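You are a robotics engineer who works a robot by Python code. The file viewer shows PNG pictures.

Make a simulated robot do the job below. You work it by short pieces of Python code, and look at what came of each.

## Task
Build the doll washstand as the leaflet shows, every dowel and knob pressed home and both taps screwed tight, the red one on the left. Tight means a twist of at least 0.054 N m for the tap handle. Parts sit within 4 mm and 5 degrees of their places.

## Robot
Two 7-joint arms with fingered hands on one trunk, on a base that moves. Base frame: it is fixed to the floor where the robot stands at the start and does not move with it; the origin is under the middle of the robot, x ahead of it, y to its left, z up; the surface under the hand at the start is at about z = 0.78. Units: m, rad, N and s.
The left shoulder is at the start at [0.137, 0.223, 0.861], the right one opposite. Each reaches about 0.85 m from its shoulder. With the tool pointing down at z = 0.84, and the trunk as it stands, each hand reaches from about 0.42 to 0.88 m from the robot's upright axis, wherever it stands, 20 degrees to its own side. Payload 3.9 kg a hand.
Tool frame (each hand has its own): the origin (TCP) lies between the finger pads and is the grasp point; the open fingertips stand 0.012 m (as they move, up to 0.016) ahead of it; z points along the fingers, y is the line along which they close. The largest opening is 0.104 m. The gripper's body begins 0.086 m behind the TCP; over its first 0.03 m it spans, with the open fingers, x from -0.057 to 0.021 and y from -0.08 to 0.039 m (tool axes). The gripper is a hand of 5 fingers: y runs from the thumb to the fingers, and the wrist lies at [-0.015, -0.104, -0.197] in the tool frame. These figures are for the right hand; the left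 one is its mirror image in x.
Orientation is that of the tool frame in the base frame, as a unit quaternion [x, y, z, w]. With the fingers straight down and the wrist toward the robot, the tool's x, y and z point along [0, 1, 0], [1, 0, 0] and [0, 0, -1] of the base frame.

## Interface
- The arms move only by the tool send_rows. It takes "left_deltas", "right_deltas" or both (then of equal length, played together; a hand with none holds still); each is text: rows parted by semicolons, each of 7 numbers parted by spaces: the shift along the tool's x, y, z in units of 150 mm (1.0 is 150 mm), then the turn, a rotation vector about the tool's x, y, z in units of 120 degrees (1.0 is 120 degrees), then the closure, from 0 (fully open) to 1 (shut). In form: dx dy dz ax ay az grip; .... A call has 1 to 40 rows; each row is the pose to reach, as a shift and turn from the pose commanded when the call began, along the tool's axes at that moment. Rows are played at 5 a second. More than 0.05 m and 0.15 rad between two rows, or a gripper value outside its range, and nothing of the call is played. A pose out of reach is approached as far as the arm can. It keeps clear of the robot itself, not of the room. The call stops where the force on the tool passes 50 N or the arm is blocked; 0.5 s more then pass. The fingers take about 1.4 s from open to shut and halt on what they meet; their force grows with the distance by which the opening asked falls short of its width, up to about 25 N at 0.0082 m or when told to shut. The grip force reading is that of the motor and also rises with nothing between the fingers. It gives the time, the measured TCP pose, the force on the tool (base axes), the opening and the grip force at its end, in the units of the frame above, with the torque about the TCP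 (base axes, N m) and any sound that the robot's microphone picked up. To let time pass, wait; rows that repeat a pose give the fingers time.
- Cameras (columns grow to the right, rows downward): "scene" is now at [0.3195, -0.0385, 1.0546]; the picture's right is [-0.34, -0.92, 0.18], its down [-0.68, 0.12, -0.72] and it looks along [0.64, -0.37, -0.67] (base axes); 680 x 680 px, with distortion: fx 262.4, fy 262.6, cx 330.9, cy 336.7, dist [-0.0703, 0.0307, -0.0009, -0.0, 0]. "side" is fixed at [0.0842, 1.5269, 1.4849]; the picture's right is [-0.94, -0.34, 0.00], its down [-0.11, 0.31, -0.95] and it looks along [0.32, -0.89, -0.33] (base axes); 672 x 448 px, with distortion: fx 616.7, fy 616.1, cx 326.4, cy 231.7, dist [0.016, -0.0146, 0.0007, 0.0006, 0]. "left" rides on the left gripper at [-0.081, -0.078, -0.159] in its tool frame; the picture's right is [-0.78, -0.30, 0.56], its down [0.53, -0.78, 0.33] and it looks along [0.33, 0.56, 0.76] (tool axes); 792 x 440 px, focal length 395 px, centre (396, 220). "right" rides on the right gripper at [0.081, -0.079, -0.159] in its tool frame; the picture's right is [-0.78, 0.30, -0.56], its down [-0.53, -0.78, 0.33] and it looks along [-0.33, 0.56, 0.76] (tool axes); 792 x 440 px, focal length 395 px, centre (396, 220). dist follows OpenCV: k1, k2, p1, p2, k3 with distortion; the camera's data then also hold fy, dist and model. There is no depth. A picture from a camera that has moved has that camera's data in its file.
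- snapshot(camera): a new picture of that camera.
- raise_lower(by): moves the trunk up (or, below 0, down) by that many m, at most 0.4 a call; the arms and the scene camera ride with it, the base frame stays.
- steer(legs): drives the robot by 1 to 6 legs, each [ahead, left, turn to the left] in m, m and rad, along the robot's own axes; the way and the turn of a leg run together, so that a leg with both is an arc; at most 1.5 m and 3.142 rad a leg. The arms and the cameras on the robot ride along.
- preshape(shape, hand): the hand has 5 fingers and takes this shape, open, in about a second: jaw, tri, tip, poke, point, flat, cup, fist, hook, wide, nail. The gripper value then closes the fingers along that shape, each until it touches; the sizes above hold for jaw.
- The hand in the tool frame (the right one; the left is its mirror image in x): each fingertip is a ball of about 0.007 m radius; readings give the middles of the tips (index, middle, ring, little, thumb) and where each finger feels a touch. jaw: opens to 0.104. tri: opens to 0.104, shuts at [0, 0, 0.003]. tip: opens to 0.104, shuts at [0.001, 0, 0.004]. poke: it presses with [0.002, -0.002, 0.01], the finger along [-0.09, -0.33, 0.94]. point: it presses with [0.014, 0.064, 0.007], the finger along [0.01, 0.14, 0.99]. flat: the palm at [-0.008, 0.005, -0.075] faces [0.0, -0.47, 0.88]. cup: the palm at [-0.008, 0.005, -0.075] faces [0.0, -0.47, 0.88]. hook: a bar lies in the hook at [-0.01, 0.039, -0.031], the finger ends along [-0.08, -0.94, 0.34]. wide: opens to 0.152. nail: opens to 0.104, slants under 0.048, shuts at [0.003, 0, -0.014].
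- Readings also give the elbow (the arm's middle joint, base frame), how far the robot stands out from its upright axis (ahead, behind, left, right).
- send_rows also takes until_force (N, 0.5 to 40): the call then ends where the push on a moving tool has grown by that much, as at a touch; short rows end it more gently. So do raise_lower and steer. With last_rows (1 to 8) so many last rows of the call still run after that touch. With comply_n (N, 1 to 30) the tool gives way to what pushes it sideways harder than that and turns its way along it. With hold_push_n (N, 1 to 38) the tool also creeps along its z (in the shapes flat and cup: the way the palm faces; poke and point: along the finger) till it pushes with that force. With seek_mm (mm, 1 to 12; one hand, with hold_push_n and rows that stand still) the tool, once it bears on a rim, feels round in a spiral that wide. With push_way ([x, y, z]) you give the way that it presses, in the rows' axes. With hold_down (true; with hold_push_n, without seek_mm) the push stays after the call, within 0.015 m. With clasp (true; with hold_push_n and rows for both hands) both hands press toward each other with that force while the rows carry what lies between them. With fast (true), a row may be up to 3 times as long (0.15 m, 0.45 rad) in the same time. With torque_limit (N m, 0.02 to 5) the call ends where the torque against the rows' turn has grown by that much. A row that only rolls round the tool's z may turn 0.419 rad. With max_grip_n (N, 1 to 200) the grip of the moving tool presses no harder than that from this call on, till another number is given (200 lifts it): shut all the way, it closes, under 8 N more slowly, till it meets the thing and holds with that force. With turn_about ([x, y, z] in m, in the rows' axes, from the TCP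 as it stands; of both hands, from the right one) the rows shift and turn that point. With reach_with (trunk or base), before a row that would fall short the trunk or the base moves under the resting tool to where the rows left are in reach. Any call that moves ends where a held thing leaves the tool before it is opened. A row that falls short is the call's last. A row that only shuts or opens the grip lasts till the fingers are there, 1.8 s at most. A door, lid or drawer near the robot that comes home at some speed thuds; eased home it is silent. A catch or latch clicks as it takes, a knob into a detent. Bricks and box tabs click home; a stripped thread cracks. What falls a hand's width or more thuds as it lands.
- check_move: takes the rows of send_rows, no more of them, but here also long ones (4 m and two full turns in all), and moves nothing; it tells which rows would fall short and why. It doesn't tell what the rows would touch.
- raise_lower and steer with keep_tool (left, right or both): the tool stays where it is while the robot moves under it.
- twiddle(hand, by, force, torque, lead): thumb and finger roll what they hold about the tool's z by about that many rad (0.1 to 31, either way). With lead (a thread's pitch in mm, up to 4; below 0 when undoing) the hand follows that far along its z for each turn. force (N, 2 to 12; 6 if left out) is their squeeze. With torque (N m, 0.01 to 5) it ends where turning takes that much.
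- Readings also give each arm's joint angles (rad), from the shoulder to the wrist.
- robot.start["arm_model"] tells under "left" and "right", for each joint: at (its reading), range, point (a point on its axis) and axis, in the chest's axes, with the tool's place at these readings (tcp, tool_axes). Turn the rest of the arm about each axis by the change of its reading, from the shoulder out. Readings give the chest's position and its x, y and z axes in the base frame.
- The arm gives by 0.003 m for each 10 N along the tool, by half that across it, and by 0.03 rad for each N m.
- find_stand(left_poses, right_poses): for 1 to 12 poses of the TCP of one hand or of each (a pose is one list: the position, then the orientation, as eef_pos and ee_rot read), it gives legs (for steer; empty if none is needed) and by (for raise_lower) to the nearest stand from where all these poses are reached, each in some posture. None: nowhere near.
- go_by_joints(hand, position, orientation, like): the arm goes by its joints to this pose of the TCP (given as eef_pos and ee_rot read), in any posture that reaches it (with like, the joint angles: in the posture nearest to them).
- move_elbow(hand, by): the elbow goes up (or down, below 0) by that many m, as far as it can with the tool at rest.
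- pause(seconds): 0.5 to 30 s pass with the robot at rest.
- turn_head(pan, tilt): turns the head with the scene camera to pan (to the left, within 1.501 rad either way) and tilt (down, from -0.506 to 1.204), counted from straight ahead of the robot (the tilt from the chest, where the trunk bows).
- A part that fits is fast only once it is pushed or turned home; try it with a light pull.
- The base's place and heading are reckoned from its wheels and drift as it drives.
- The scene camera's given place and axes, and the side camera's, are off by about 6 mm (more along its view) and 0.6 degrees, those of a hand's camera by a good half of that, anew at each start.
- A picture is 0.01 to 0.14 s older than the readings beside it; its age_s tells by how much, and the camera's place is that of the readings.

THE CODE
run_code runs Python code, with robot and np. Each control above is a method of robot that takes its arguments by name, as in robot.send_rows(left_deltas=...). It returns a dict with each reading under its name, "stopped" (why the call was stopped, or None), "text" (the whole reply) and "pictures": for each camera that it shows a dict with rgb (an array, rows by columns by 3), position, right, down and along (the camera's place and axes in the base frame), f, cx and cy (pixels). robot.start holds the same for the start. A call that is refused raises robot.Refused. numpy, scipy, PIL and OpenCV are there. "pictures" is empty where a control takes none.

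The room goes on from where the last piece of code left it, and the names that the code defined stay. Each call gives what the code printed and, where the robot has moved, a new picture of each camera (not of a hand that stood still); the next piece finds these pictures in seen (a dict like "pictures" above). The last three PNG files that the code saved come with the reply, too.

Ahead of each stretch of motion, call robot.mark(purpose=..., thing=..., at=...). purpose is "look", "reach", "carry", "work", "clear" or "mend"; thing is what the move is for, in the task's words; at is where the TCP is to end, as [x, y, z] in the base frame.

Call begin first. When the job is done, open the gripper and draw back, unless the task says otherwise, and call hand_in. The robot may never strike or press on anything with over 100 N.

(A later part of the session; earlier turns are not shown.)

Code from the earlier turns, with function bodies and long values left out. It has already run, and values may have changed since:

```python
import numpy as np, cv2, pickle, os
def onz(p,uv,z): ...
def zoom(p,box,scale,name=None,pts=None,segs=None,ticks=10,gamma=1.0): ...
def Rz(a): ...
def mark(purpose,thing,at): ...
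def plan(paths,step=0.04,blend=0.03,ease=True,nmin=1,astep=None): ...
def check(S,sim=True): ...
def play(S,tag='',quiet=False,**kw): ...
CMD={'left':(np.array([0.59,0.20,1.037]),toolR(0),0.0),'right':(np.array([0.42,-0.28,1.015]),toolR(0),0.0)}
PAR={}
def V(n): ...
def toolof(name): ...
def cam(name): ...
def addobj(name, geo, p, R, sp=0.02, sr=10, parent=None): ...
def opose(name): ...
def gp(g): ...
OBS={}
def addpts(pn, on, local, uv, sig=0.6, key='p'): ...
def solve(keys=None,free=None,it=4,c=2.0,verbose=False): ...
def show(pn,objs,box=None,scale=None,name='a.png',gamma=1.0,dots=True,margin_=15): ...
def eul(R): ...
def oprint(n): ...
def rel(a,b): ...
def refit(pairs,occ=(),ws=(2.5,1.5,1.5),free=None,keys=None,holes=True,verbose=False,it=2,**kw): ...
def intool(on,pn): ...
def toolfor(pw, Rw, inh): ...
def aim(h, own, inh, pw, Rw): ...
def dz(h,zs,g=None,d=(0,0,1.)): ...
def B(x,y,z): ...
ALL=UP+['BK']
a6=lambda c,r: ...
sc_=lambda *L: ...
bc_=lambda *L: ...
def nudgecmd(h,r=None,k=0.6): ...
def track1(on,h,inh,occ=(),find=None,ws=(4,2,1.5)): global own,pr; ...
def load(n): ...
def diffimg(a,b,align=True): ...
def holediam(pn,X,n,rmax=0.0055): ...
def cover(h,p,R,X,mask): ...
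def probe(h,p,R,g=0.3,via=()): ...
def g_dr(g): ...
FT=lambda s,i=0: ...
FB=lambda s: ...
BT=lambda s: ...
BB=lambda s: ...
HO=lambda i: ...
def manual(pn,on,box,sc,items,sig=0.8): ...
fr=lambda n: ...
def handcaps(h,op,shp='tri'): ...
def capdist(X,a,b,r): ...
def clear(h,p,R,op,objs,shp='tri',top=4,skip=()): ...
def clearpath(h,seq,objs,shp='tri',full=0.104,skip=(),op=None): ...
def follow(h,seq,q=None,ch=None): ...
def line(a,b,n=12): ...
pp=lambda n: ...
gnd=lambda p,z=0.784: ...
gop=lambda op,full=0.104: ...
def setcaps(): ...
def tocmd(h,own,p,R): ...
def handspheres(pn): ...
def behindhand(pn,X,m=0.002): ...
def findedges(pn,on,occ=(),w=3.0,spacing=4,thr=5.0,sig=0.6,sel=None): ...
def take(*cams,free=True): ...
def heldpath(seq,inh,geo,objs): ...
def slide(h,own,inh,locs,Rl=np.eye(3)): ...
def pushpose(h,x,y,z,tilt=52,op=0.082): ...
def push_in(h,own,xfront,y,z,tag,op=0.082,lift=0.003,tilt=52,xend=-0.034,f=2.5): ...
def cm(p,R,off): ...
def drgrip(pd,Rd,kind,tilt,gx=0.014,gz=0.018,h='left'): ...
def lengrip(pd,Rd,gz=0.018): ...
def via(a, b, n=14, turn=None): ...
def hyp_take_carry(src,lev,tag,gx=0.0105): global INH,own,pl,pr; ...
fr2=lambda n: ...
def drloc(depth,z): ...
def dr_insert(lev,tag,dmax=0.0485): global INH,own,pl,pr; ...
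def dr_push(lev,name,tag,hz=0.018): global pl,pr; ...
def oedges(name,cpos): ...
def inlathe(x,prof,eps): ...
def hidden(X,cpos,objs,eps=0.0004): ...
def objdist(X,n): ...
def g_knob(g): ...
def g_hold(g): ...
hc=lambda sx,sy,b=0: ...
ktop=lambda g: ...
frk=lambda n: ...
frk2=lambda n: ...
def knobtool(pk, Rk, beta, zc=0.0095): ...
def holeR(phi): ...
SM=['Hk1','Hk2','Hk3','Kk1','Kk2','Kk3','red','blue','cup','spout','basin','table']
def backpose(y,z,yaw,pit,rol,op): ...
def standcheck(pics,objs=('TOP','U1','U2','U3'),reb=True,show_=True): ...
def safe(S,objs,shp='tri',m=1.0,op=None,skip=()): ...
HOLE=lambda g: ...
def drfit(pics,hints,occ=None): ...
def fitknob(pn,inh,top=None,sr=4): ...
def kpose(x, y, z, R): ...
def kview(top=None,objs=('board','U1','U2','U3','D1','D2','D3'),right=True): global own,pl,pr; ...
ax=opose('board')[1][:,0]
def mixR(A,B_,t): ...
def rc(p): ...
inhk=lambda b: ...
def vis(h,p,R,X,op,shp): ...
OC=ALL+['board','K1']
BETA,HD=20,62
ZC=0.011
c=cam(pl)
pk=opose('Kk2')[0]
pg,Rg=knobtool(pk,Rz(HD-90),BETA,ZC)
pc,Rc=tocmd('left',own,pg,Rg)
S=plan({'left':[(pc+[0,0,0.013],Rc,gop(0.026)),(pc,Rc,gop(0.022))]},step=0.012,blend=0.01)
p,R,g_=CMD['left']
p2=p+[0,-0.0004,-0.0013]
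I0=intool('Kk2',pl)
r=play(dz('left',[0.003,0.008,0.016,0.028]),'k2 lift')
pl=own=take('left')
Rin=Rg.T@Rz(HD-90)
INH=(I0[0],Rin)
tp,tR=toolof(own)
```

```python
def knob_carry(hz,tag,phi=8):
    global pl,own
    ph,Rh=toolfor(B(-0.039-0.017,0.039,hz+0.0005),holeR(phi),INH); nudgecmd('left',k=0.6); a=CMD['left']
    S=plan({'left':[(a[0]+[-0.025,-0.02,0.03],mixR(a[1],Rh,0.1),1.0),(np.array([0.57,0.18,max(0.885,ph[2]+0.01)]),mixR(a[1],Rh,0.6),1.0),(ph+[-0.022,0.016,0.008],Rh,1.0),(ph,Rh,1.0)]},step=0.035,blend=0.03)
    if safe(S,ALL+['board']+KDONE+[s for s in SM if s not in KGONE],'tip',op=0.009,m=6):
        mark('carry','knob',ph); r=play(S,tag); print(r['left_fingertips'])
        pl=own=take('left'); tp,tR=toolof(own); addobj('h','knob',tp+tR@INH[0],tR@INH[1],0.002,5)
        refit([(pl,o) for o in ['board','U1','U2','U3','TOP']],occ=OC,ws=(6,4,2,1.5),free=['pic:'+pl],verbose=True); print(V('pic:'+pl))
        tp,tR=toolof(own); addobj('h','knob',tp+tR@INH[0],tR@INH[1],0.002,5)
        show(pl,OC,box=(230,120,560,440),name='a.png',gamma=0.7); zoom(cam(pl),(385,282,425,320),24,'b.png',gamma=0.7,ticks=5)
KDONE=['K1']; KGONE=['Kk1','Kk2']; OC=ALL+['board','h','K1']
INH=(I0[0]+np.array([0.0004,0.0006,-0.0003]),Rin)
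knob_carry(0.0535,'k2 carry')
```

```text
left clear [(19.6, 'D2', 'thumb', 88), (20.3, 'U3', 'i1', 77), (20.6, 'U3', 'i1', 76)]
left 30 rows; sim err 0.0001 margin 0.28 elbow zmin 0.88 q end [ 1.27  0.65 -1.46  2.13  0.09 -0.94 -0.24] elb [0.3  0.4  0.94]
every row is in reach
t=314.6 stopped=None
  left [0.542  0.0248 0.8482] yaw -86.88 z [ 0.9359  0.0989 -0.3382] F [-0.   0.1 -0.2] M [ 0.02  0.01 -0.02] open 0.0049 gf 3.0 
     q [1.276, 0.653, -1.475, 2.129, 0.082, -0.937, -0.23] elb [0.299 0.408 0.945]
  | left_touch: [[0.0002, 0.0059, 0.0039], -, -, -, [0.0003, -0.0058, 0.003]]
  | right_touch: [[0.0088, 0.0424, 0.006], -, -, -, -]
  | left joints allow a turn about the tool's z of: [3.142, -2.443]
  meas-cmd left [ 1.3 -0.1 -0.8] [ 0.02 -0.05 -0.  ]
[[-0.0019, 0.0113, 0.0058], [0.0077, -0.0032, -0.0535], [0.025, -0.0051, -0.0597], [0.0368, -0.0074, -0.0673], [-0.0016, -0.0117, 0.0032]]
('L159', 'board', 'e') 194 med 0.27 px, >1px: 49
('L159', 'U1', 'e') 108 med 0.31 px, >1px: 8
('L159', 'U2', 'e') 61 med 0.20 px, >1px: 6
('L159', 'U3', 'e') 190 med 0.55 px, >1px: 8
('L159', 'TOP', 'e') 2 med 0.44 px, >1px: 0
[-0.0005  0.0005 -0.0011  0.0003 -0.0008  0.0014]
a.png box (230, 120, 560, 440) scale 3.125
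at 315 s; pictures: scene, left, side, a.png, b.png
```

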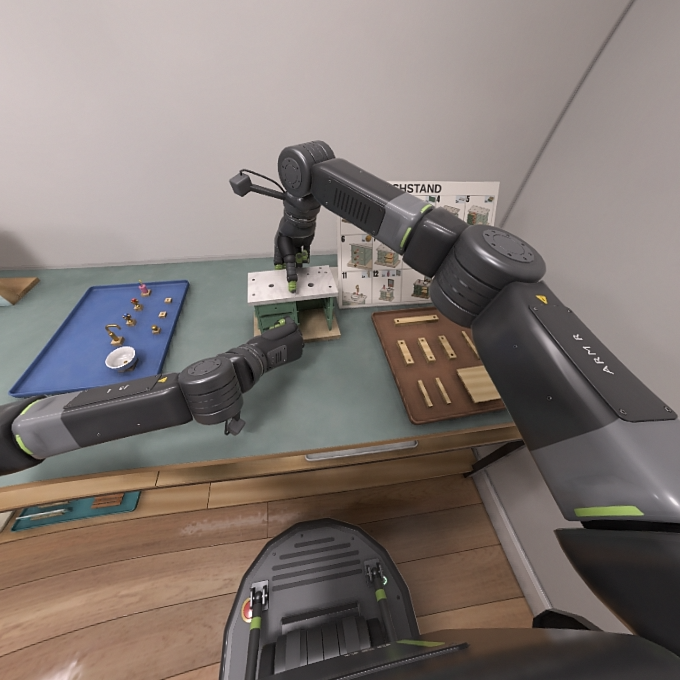

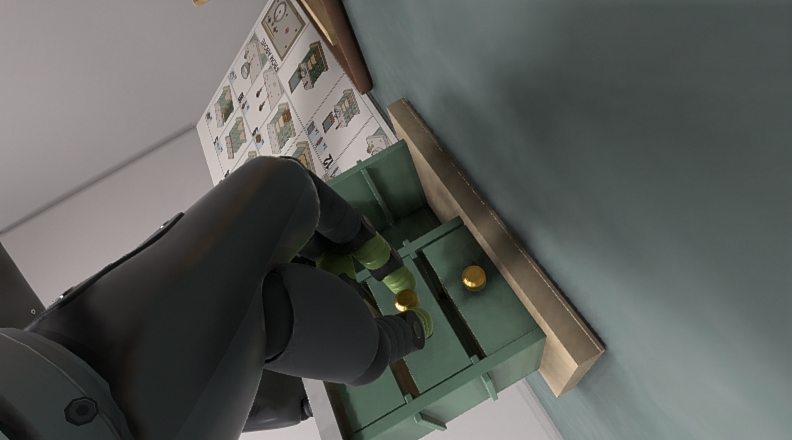

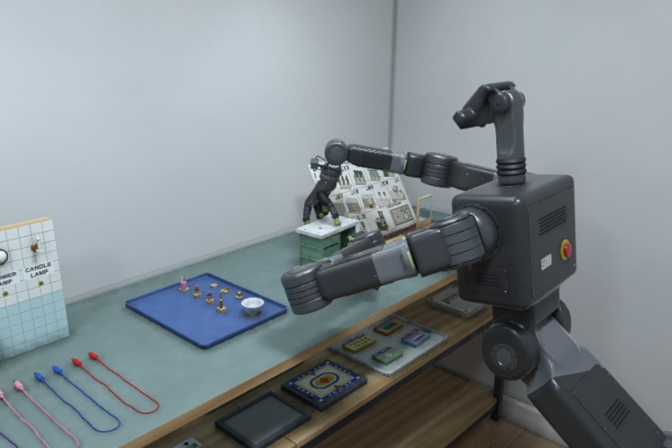

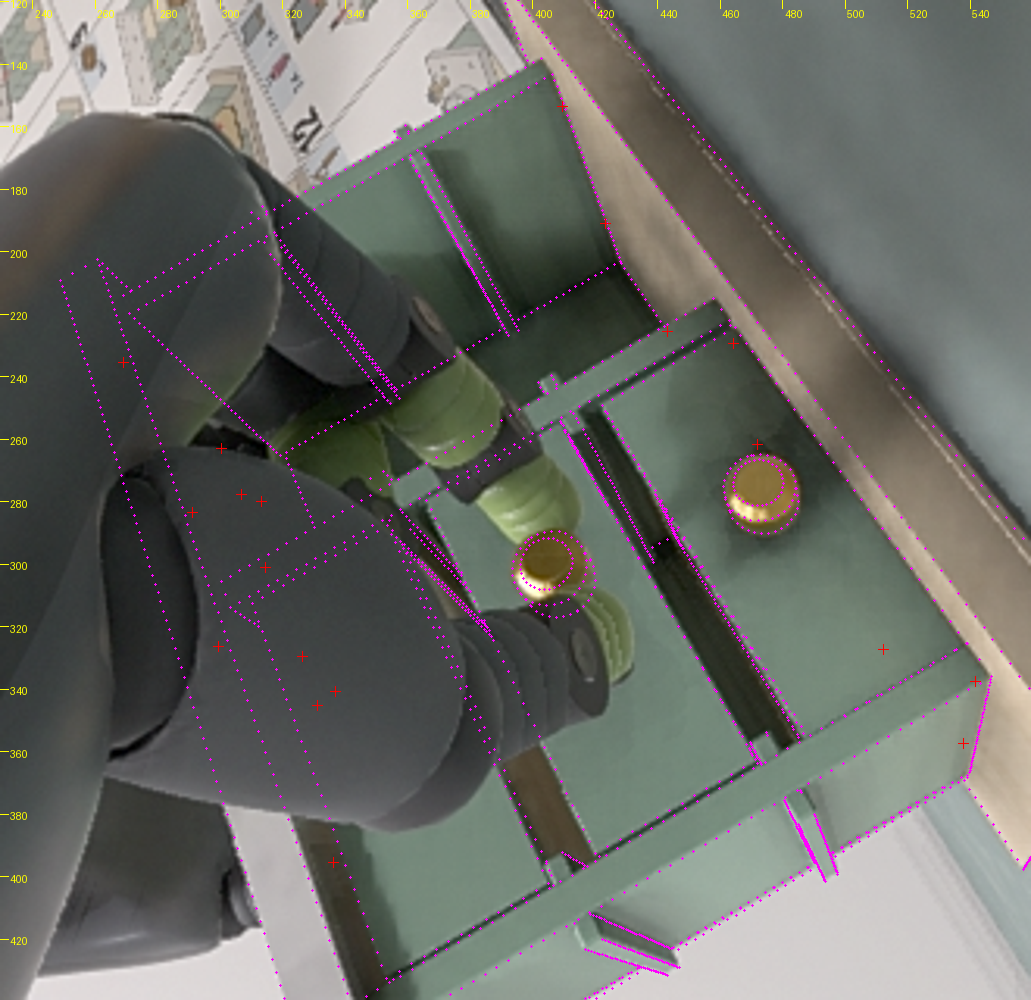

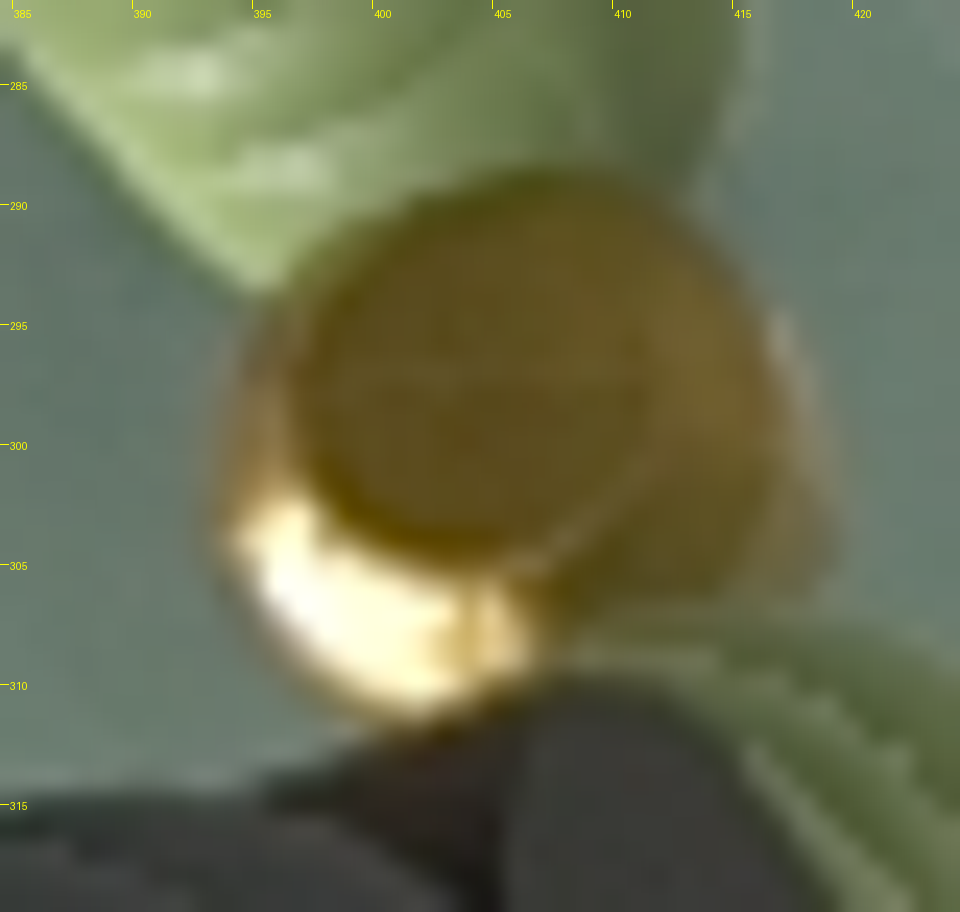

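```python
def drfit1(pn,ns):
    for n in ns:
        for k in [k for k in OBS if k[1]==n]: del OBS[k]
        p_,R_=rel(n,'board'); addobj(n,'dr',p_,np.eye(3),[0.0006,0.001,0.0007],[0.2,0.2,0.3],parent='board')
    refit([(pn,n) for n in ns],occ=OC,ws=(2.5,1.5,1.5),free=['obj:'+n for n in ns],verbose=True,sel=lambda x:x[:,0]<0.001)
    for n in ns: p_,R_=rel(n,'board'); print(n,np.round(p_*1000,2),eul(R_),'hole',np.round((p_+R_@[0,0,0.01486])*1000,2))
drfit1(pl,['D1','D2','D3'])
I2=fitknob(pl,INH,(404.3,297.8),sr=3); print(I2[0]*1000,eul(Rin.T@I2[1]),(I2[0]+I2[1][:,2]*0.0105)*1000)
PAR['obj:K1']['s'][:3]=[0.0003,0.002,0.002]; refit([(pl,'K1')],occ=['K1'],ws=(1.5,1.2,1.0),free=['obj:K1'],spacing=1.5,verbose=True,thr=4); print(rel('K1','board')[0]*1000,rel('K1','board')[1][:,2])
im=show(pl,['h'],box=(385,282,425,320),scale=24,name='b.png',gamma=0.7)
show(pl,['K1'],box=(453,258,493,296),scale=24,name='c.png',gamma=0.7)
show(pl,['D1','D2','D3','U2','U3'],box=(340,220,560,440),name='a.png',gamma=0.7)
```

```text
('L159', 'D1', 'e') 88 med 0.35 px, >1px: 1
('L159', 'D2', 'e') 55 med 0.13 px, >1px: 0
('L159', 'D3', 'e') 18 med 0.03 px, >1px: 0
('L159', 'D1', 'e') 88 med 0.35 px, >1px: 2
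('L159', 'D2', 'e') 55 med 0.13 px, >1px: 0
('L159', 'D3', 'e') 18 med 0.05 px, >1px: 0
D1 [-40.98  40.68   0.7 ] [-0.04  0.08  0.05] hole [-40.96  40.69  15.56]
D2 [-39.39  39.08  38.47] [-0.09 -0.05  0.  ] hole [-39.41  39.11  53.33]
D3 [-38.55  38.96  76.61] [ 0.01 -0.01  0.01] hole [-38.56  38.96  91.47]
('L159', 'h', 'p') 2 med 0.07 px, >1px: 0
('L159', 'h', 'e') 36 med 0.28 px, >1px: 0
h [554.5  27.  844.6] rpy [-92.15  82.    92.46] sd [0.39 0.51 0.3 ] [0.01 1.4  2.11]
peg tip [-50.18  39.62  51.28] axis [1.    0.026 0.006]
[ 2.6003  0.0317 13.1415] [-1.39  0.08  0.01] [-1.0038  0.2863  3.2827]
('L159', 'K1', 'e') 57 med 0.18 px, >1px: 0
[-38.5024  39.6746  14.9436] [-1.     -0.0059  0.0055]
b.png box (385, 282, 425, 320) scale 24.000
c.png box (453, 258, 493, 296) scale 24.000
a.png box (340, 220, 560, 440) scale 4.545
at 315 s; pictures: b.png, c.png, a.png
```

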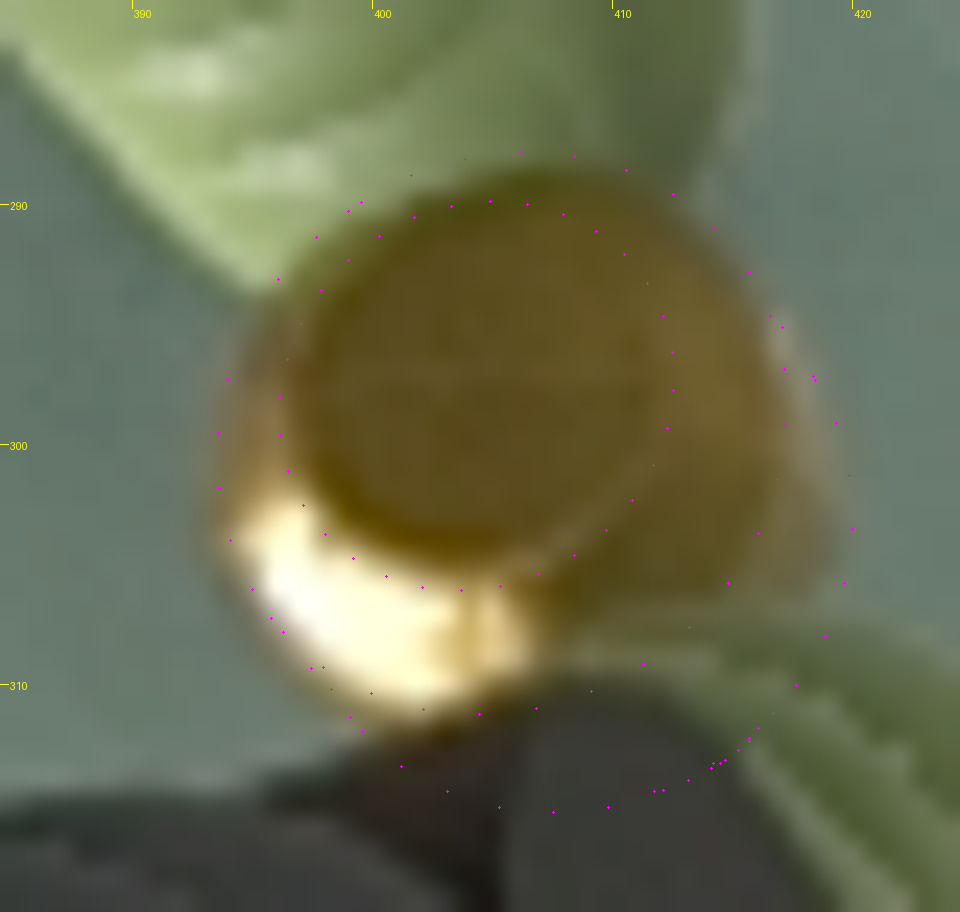

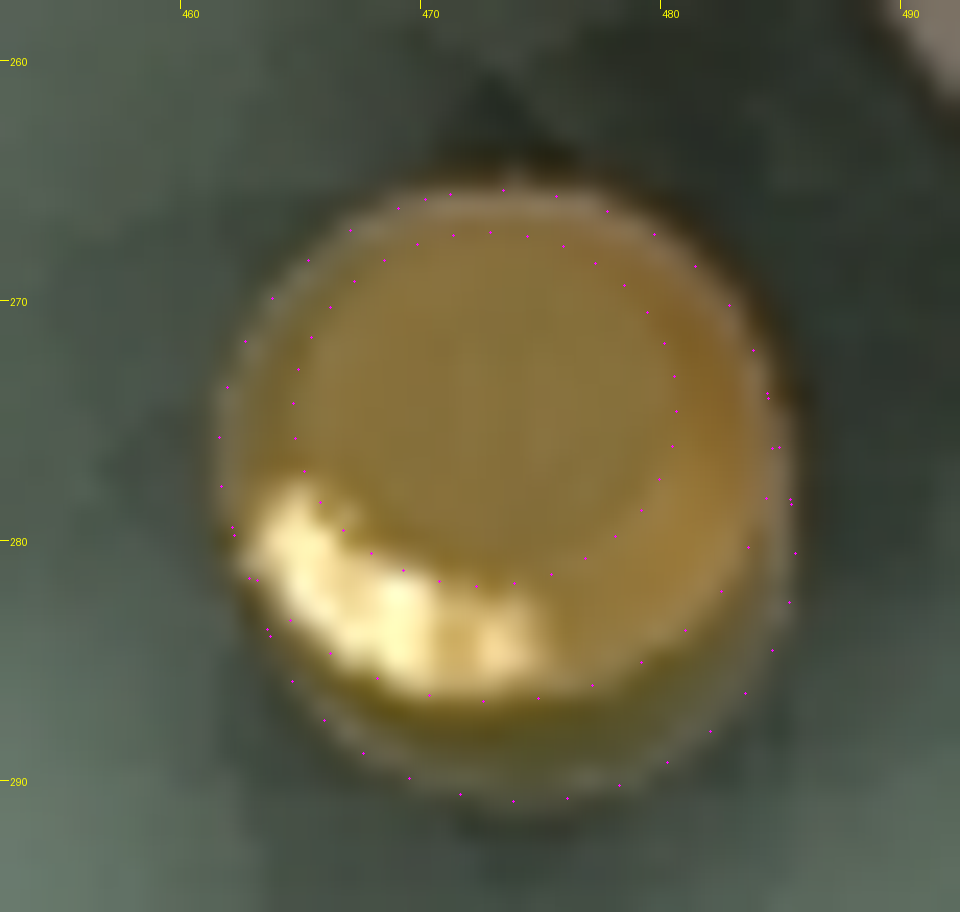

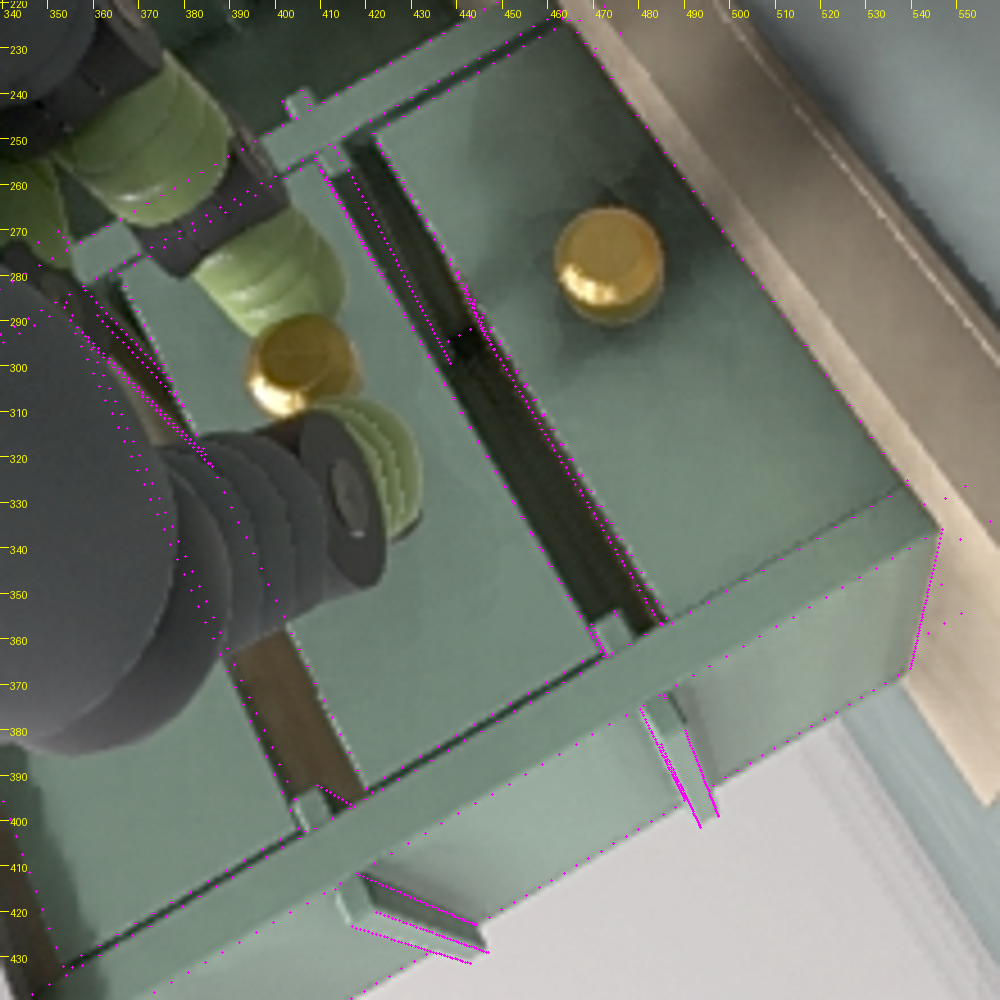

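```python
addobj('D1','dr',[-0.0385,0.0397,0.0003],np.eye(3),0.001,0.5,parent='board')
INH=I2; Rk=mixR(opose('h')[1],holeR(8),0.6); HY,HZ=0.0390,0.0533
seq=[(*aim('left',own,INH,*kpose(x,HY,HZ,Rk)),1.0) for x in (-0.047,-0.0445,-0.0428)]
mark('carry','knob',seq[-1][0]); r=play({'left':seq},'k2 near',until_force=3)
I2=kview((404.3,297.8),right=False)
```

```text
t=315.7 stopped=None
  left [0.5498 0.0261 0.849 ] yaw -87.68 z [ 0.9364  0.085  -0.3404] F [-0.1 -0.1 -0.2] M [-0.01  0.02  0.01] open 0.0049 gf 3.2 
     q [1.292, 0.66, -1.473, 2.108, 0.11, -0.895, -0.244] elb [0.299 0.406 0.948]
  | left_touch: [[0.0002, 0.0056, 0.0042], -, -, -, [-0.0006, -0.0061, 0.0035]]
  | right_touch: [[0.009, 0.0426, 0.0058], -, -, -, -]
  | left joints allow a turn about the tool's z of: [3.142, -2.269]
  meas-cmd left [ 1.8  1.1 -2. ] [-0.15 -0.12  0.09]
[-0.0006  0.0001 -0.0011  0.0003  0.0025 -0.0003]
('L160', 'h', 'p') 2 med 0.12 px, >1px: 0
('L160', 'h', 'e') 37 med 0.38 px, >1px: 1
h [562.2  27.3 846.3] rpy [-88.5   82.03  95.28] sd [0.39 0.38 0.28] [0.01 1.31 1.55]
peg tip [-42.47  39.4   53.02] axis [ 1.     0.012 -0.003]
[ 2.5653  0.0316 13.2729] [-1.51 -0.1   0.01]
a.png box (280, 220, 500, 440) scale 4.545
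at 316 s; pictures: scene, left, side, a.png
```

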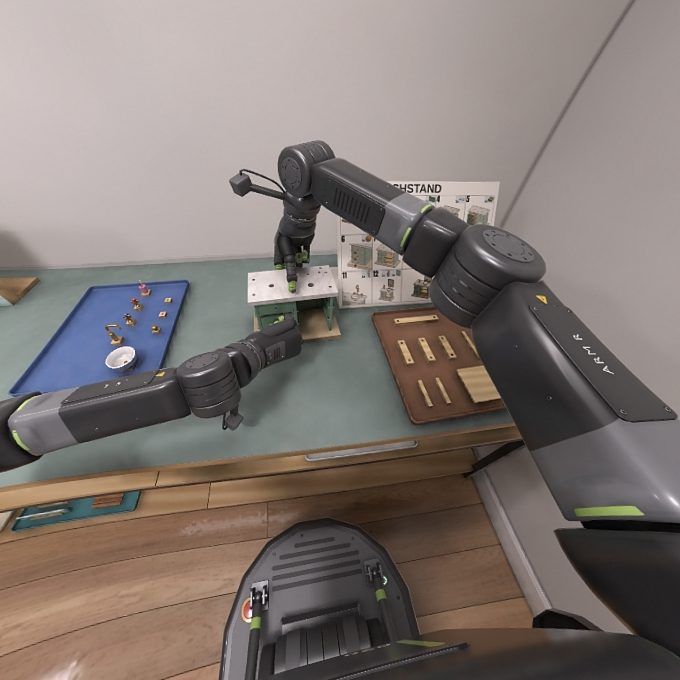

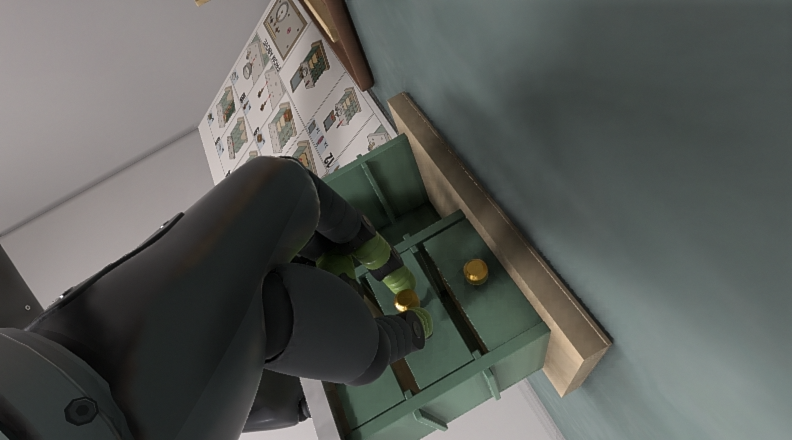

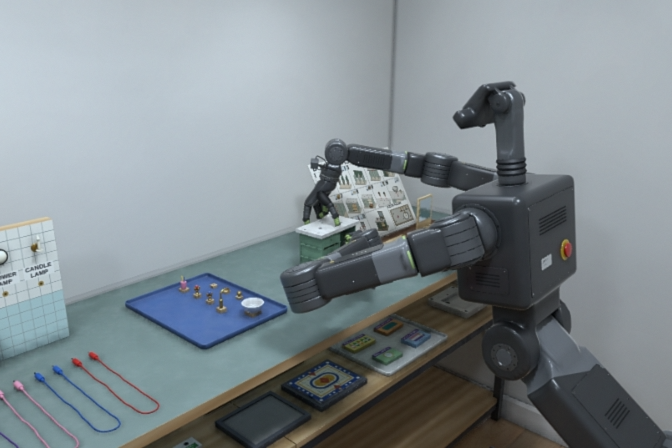

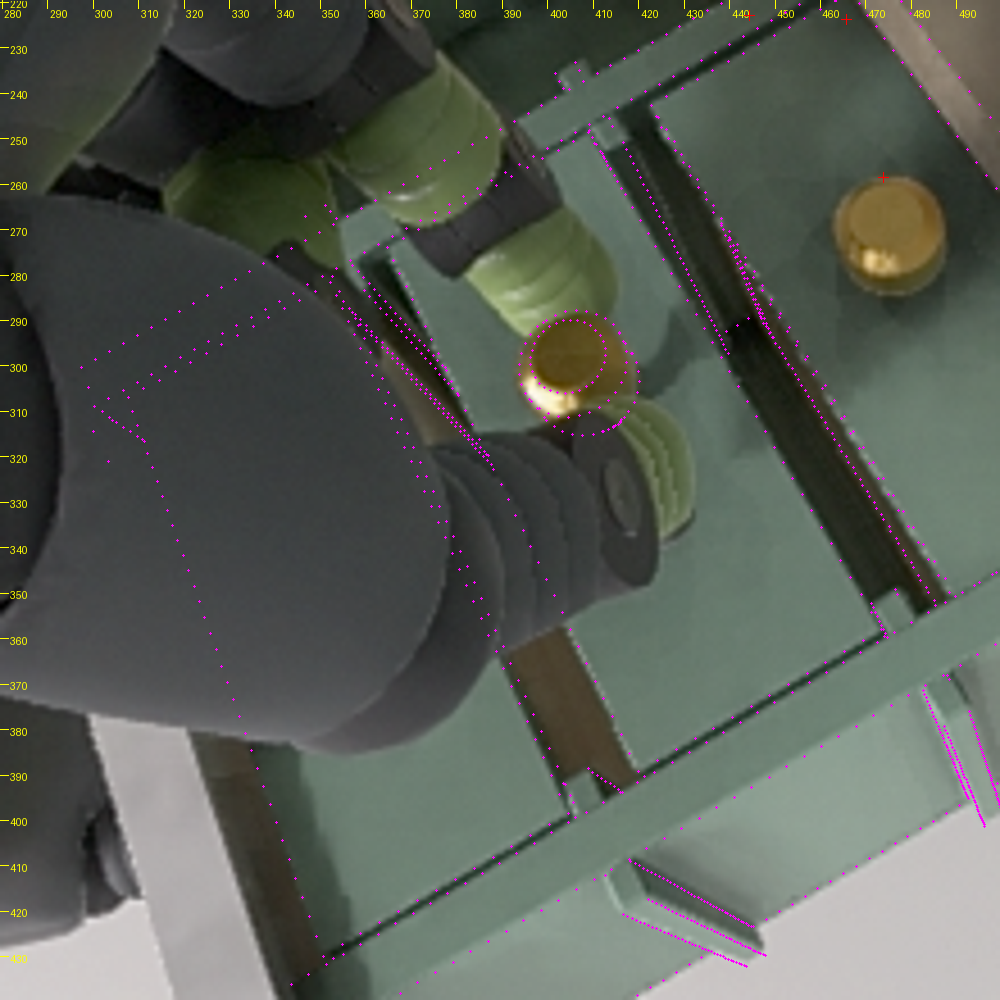

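```python
INH=I2; Rk=opose('h')[1]
seq=[(*aim('left',own,INH,*kpose(x,HY,HZ+0.0001,Rk)),1.0) for x in (-0.041,-0.0395,-0.038,-0.0365,-0.035,-0.0335,-0.032,-0.031,-0.030,-0.029)]
mark('work','knob',seq[5][0]); r=play({'left':seq},'k2 in',until_force=6,max_grip_n=9); print(r['left_fingertips']); print(r['right_contact_force'])
I2=kview(right=False)
```

```text
t=318.3 stopped=stopped in row 10 (left hand): the force on the tool changed by as much as was asked; the commanded pose now lies on the row's line, as far along as the tool got
  left [0.5579 0.0251 0.8504] yaw -87.68 z [ 0.9364  0.085  -0.3404] F [-2.4  0.6 -1.1] M [-0.03  0.03  0.07] open 0.0068 gf 9.3 
     q [1.297, 0.651, -1.47, 2.077, 0.124, -0.878, -0.253] elb [0.304 0.404 0.947]
  | left_touch: [[-0.0002, 0.0059, 0.0046], -, -, -, [0.0014, -0.0084, 0.0051]]
  | right_touch: [[0.0094, 0.0422, 0.0066], -, -, -, -]
  | left joints allow a turn about the tool's z of: [3.142, -2.269]
  | stopped in row 10 (left hand): the force on the tool changed by as much as was asked; the commanded pose now lies on the row's line, as far along as the tool got
  meas-cmd left [0. 0. 0.] [0. 0. 0.]
[[-0.0025, 0.0098, 0.0036], [0.0085, -0.0013, -0.0588], [0.0255, -0.004, -0.0646], [0.0364, -0.0057, -0.0693], [-0.0006, -0.0121, 0.003]]
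[3.0, -0.1, -1.3]
[-0.0008 -0.0001 -0.0006  0.001   0.0048 -0.0008]
('L161', 'h', 'e') 39 med 0.34 px, >1px: 0
h [570.7  26.3 846.7] rpy [-84.51  81.97  99.55] sd [0.39 0.41 0.28] [0.01 1.37 1.59]
peg tip [-34.1   37.94  53.36] axis [ 1.     0.017 -0.013]
[ 2.8312 -0.0051 13.2328] [-1.74 -0.6  -0.01]
a.png box (280, 220, 500, 440) scale 4.545
at 318 s; pictures: scene, left, side, a.png
```

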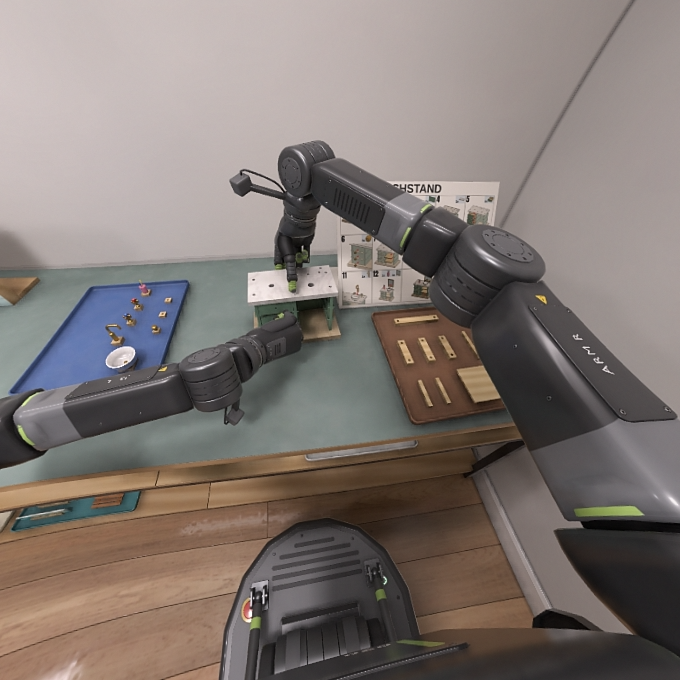

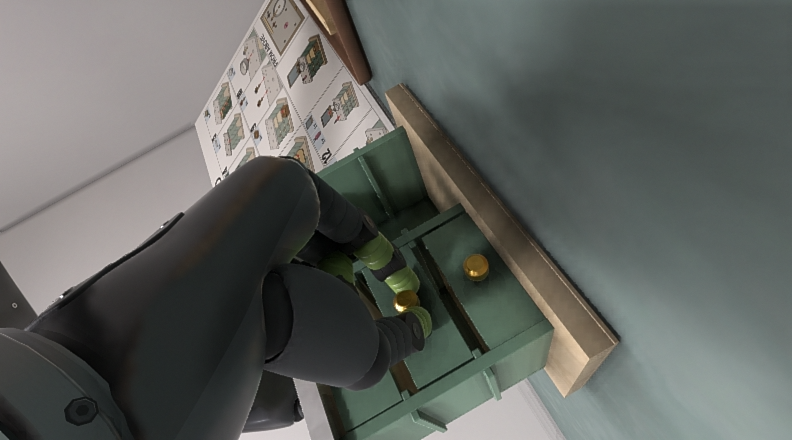

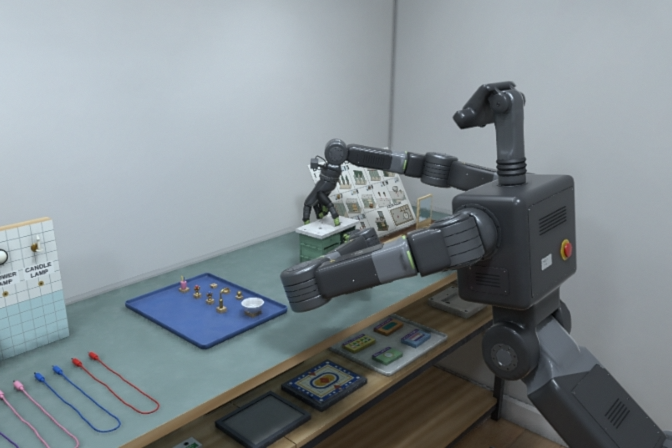

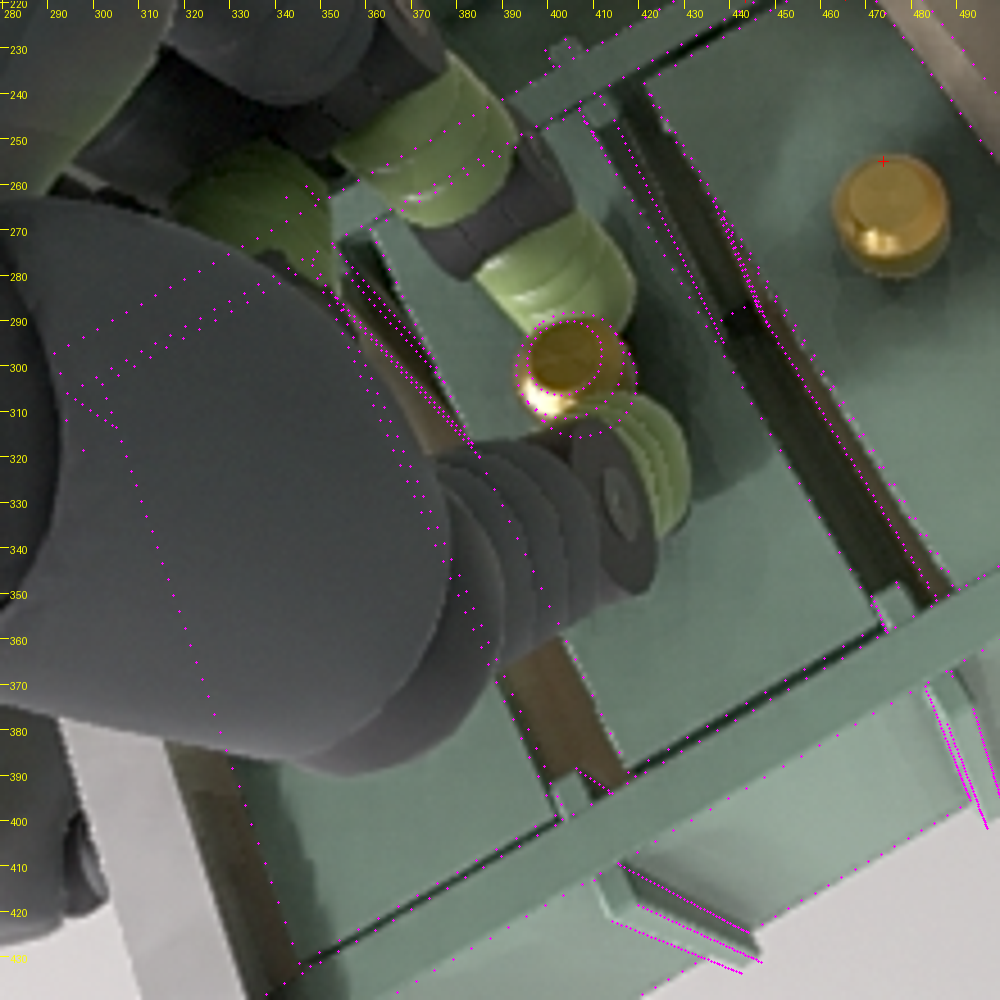

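```python
def knob_poke(tag,f=6):
    p,R,_=CMD['left']; go_=gop(0.021); mark('work','knob',p-ax*0.009)
    r=play({'left':[(p-ax*0.001,R,1.0),(p-ax*0.001,R,go_)]},tag+' open'); print(r['left_fingertips'])
    if r['stopped']: return r
    r=play({'left':[(p-ax*0.007,R,go_),(p-ax*0.0135,R,go_),(p-ax*0.0135,R,1.0)]},tag+' behind',max_grip_n=6); print(r['left_fingertips'])
    return r
r=knob_poke('k2')
pv=V('pic:'+own).copy(); pl=own=take('left'); PAR['pic:'+pl]['v'][:]=pv
refit([(pl,o) for o in ['board','U1','U2','U3','D1','D2','D3']],occ=OC,ws=(3,2,1.5),free=['pic:'+pl])
addobj('K2','knob',[-0.0388,0.0388,0.0533],opose('board')[1].T@holeR(0),[0.0003,0.001,0.001],[0.01,2,2],parent='board')
show(pl,['K1','K2'],box=(370,240,500,350),name='a.png',gamma=0.7); I=intool('K2',pl); print((I[0]+I[1][:,2]*0.0133)*1000)
```

```text
t=319.9 stopped=None
  left [0.5555 0.0248 0.8506] yaw -87.68 z [ 0.9364  0.085  -0.3404] F [-2.2 -0.9  0.2] M [-0.   -0.04  0.05] open 0.0241 gf 0.0 
     q [1.299, 0.653, -1.468, 2.082, 0.124, -0.88, -0.253] elb [0.304 0.405 0.951]
  | left_touch: [-, -, -, -, [0.0048, -0.0234, 0.0118]]
  | right_touch: [[0.0094, 0.0427, 0.0057], -, -, -, -]
  | left joints allow a turn about the tool's z of: [3.142, -2.269]
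  meas-cmd left [-1.5 -0.3  0.2] [0. 0. 0.]
[[0.0, 0.0181, 0.004], [0.0093, -0.0045, -0.0483], [0.0257, -0.0059, -0.056], [0.0359, -0.0087, -0.0617], [0.0002, -0.021, 0.0025]]
t=322.1 stopped=None
  left [0.5438 0.0247 0.8508] yaw -87.68 z [ 0.9364  0.085  -0.3404] F [ 0.1 -0.1  0.5] M [0.02 0.02 0.  ] open 0.0 gf 5.7 
     q [1.283, 0.66, -1.468, 2.122, 0.106, -0.911, -0.246] elb [0.3   0.409 0.944]
  | right_touch: [[0.0088, 0.0419, 0.0064], -, -, -, -]
  | left joints allow a turn about the tool's z of: [3.142, -2.269]
  meas-cmd left [-0.6  0.3  0.4] [0. 0. 0.]
[[-0.0006, 0.0055, 0.0036], [0.0083, -0.0046, -0.0483], [0.025, -0.0069, -0.0583], [0.0353, -0.0072, -0.064], [0.0001, -0.0049, 0.0037]]
a.png box (370, 240, 500, 350) scale 9.091
[ 2.0444 -0.0248 13.1913]
at 322 s; pictures: scene, left, side, a.png
```

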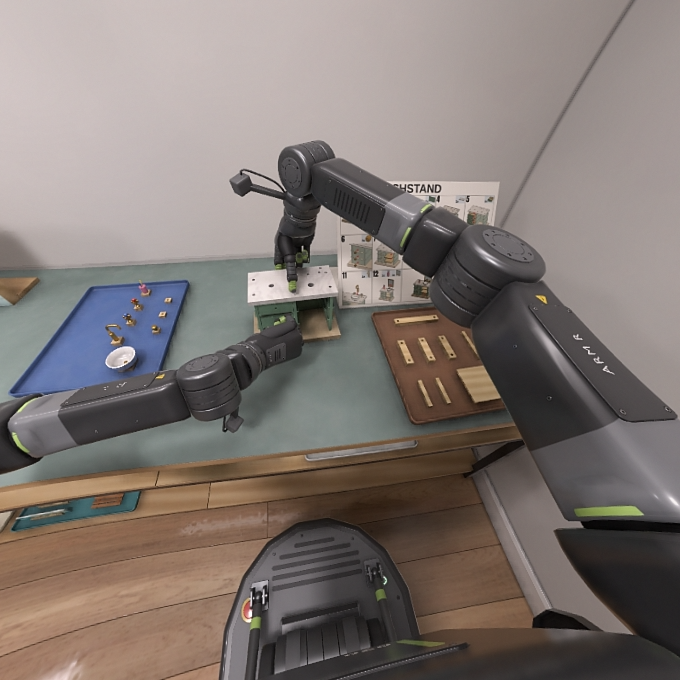

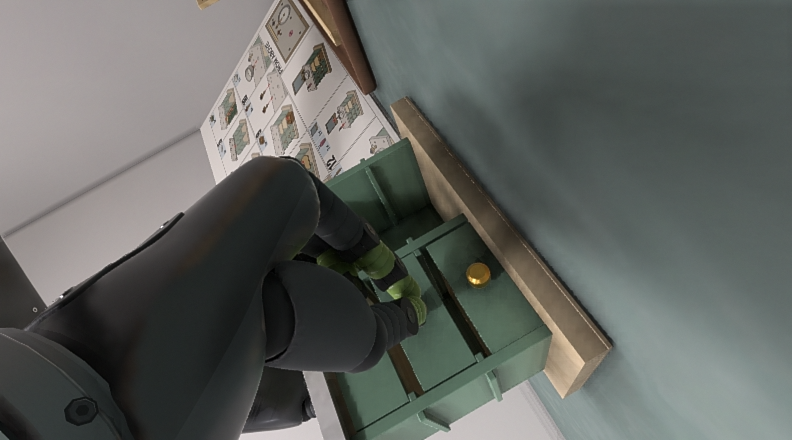

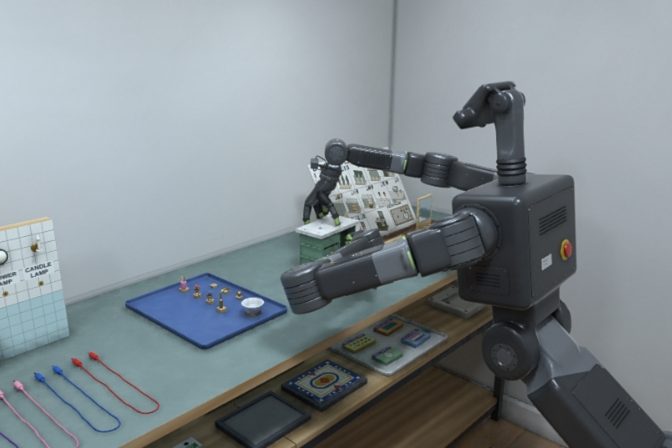

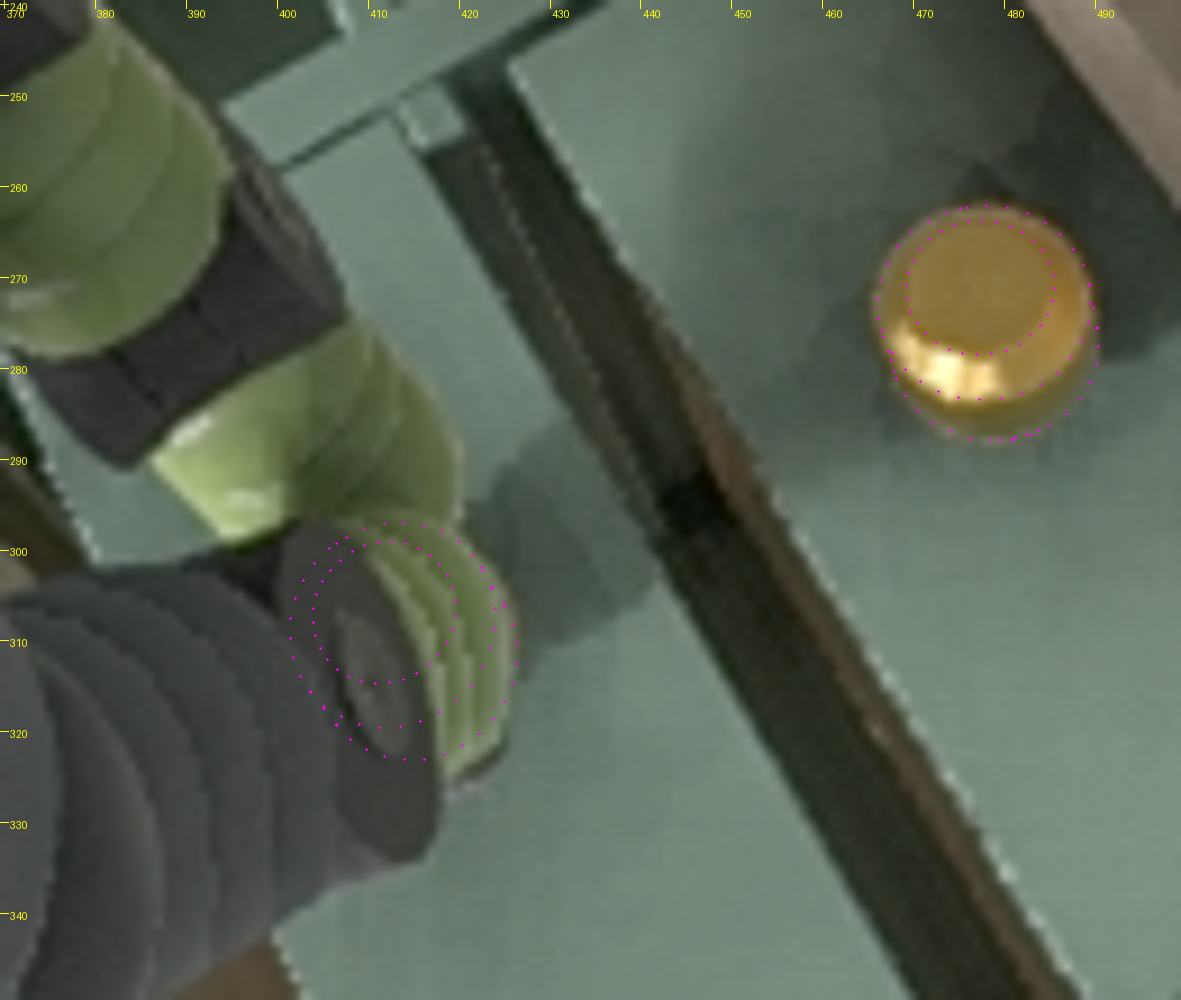

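```python
p,R,_=CMD['left']
r=play({'left':[(p+ax*x+[0,0,-0.0006],R,1.0) for x in (0.0015,0.003,0.0045,0.006,0.0075,0.009,0.0105)]},'k2 poke',until_force=7); print(r['left_fingertips'],r['right_contact_force'])
```

```text
t=323.9 stopped=stopped in row 6 (left hand): the force on the tool changed by as much as was asked; the commanded pose now lies on the row's line, as far along as the tool got
  left [0.5477 0.0243 0.8486] yaw -87.68 z [ 0.9364  0.085  -0.3404] F [-3.1 -0.  -0.1] M [0.02 0.02 0.02] open 0.0 gf 6.1 
     q [1.283, 0.656, -1.464, 2.11, 0.11, -0.902, -0.251] elb [0.297 0.407 0.946]
  | right_touch: [[0.0089, 0.0418, 0.0071], -, -, -, -]
  | left joints allow a turn about the tool's z of: [3.142, -2.269]
  | heard: snap
  | stopped in row 6 (left hand): the force on the tool changed by as much as was asked; the commanded pose now lies on the row's line, as far along as the tool got
  meas-cmd left [0. 0. 0.] [0. 0. 0.]
[[-0.0017, 0.004, 0.0035], [0.0075, -0.0018, -0.0589], [0.0251, -0.0046, -0.0658], [0.0366, -0.0065, -0.0707], [0.0001, -0.0049, 0.0037]] [2.3, -0.2, 0.1]
at 324 s; pictures: scene, side
```

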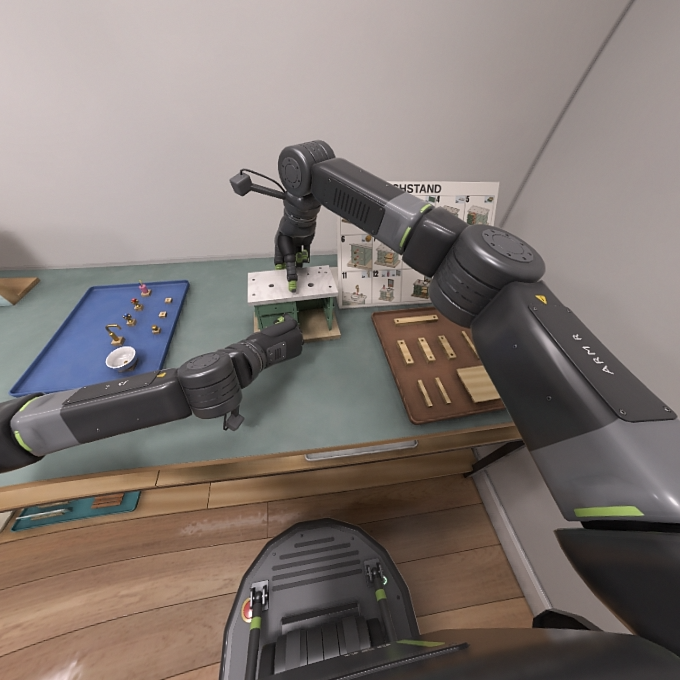

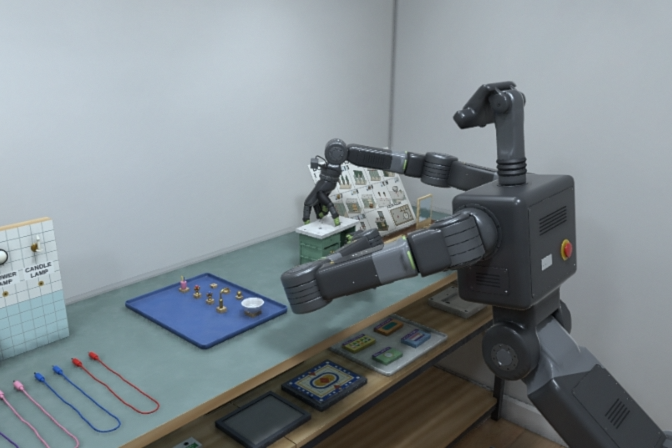

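```python
addobj('Hk3','khold',[0.6322,0.3236,0.7903],Rz(0),[0.002,0.002,0.0003],[0.05,0.05,4]); addobj('Kk3','knob',[0,0,0],np.eye(3),[0.0002,0.0002,0.00001],[0.3,0.3,0.01],parent='Hk3')
pk3=opose('Hk3')[0]; KDONE=['K1','K2']; OC=ALL+['board','h']+KDONE
for b,hd in ((15,-15),(20,-15),(20,0),(20,20),(20,40),(20,62),(15,40),(15,62),(12,62)):
    p_,R_=knobtool(pk3,Rz(hd-90),b,0.011); print(b,hd,clear('left',p_,R_,0.024,[s for s in SM if s not in('Kk1','Kk2','Kk3','table','Hk3')],'tip',3),follow('left',line(CMD['left'],(p_+[0,0,0.03],R_)))[:2])
```

```text
15 -15 [(16.2, 'blue', 'l3'), (16.2, 'spout', 'thumb3'), (21.2, 'Hk2', 'i1')] (np.float64(0.0), 0.42)
20 -15 [(10.6, 'blue', 'l3'), (11.4, 'spout', 'thumb3'), (21.0, 'Hk2', 'i1')] (np.float64(0.0), 0.42)
20 0 [(9.2, 'blue', 'l3'), (10.6, 'spout', 'l1'), (20.6, 'Hk2', 'i1')] (np.float64(0.0), 0.42)
20 20 [(-7.1, 'spout', 'l1'), (22.2, 'Hk2', 'i1'), (22.6, 'blue', 'l3')] (np.float64(0.0), 0.41)
20 40 [(-9.0, 'spout', 'l3'), (26.1, 'Hk2', 'i1'), (28.6, 'blue', 'i3')] (np.float64(0.0), 0.41)
20 62 [(1.2, 'spout', 'r3'), (19.0, 'basin', 'l2'), (28.3, 'blue', 'i2')] (np.float64(0.0), 0.27)
15 40 [(-7.6, 'spout', 'l2'), (26.1, 'Hk2', 'i1'), (30.3, 'blue', 'i2')] (np.float64(0.0), 0.41)
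15 62 [(3.2, 'spout', 'r3'), (24.5, 'basin', 'l2'), (28.3, 'blue', 'i2')] (np.float64(0.0), 0.21)
12 62 [(3.3, 'spout', 'l3'), (27.8, 'basin', 'l2'), (28.3, 'blue', 'i2')] (np.float64(0.0), 0.18)
at 324 s; pictures: none, as the robot has not moved
```

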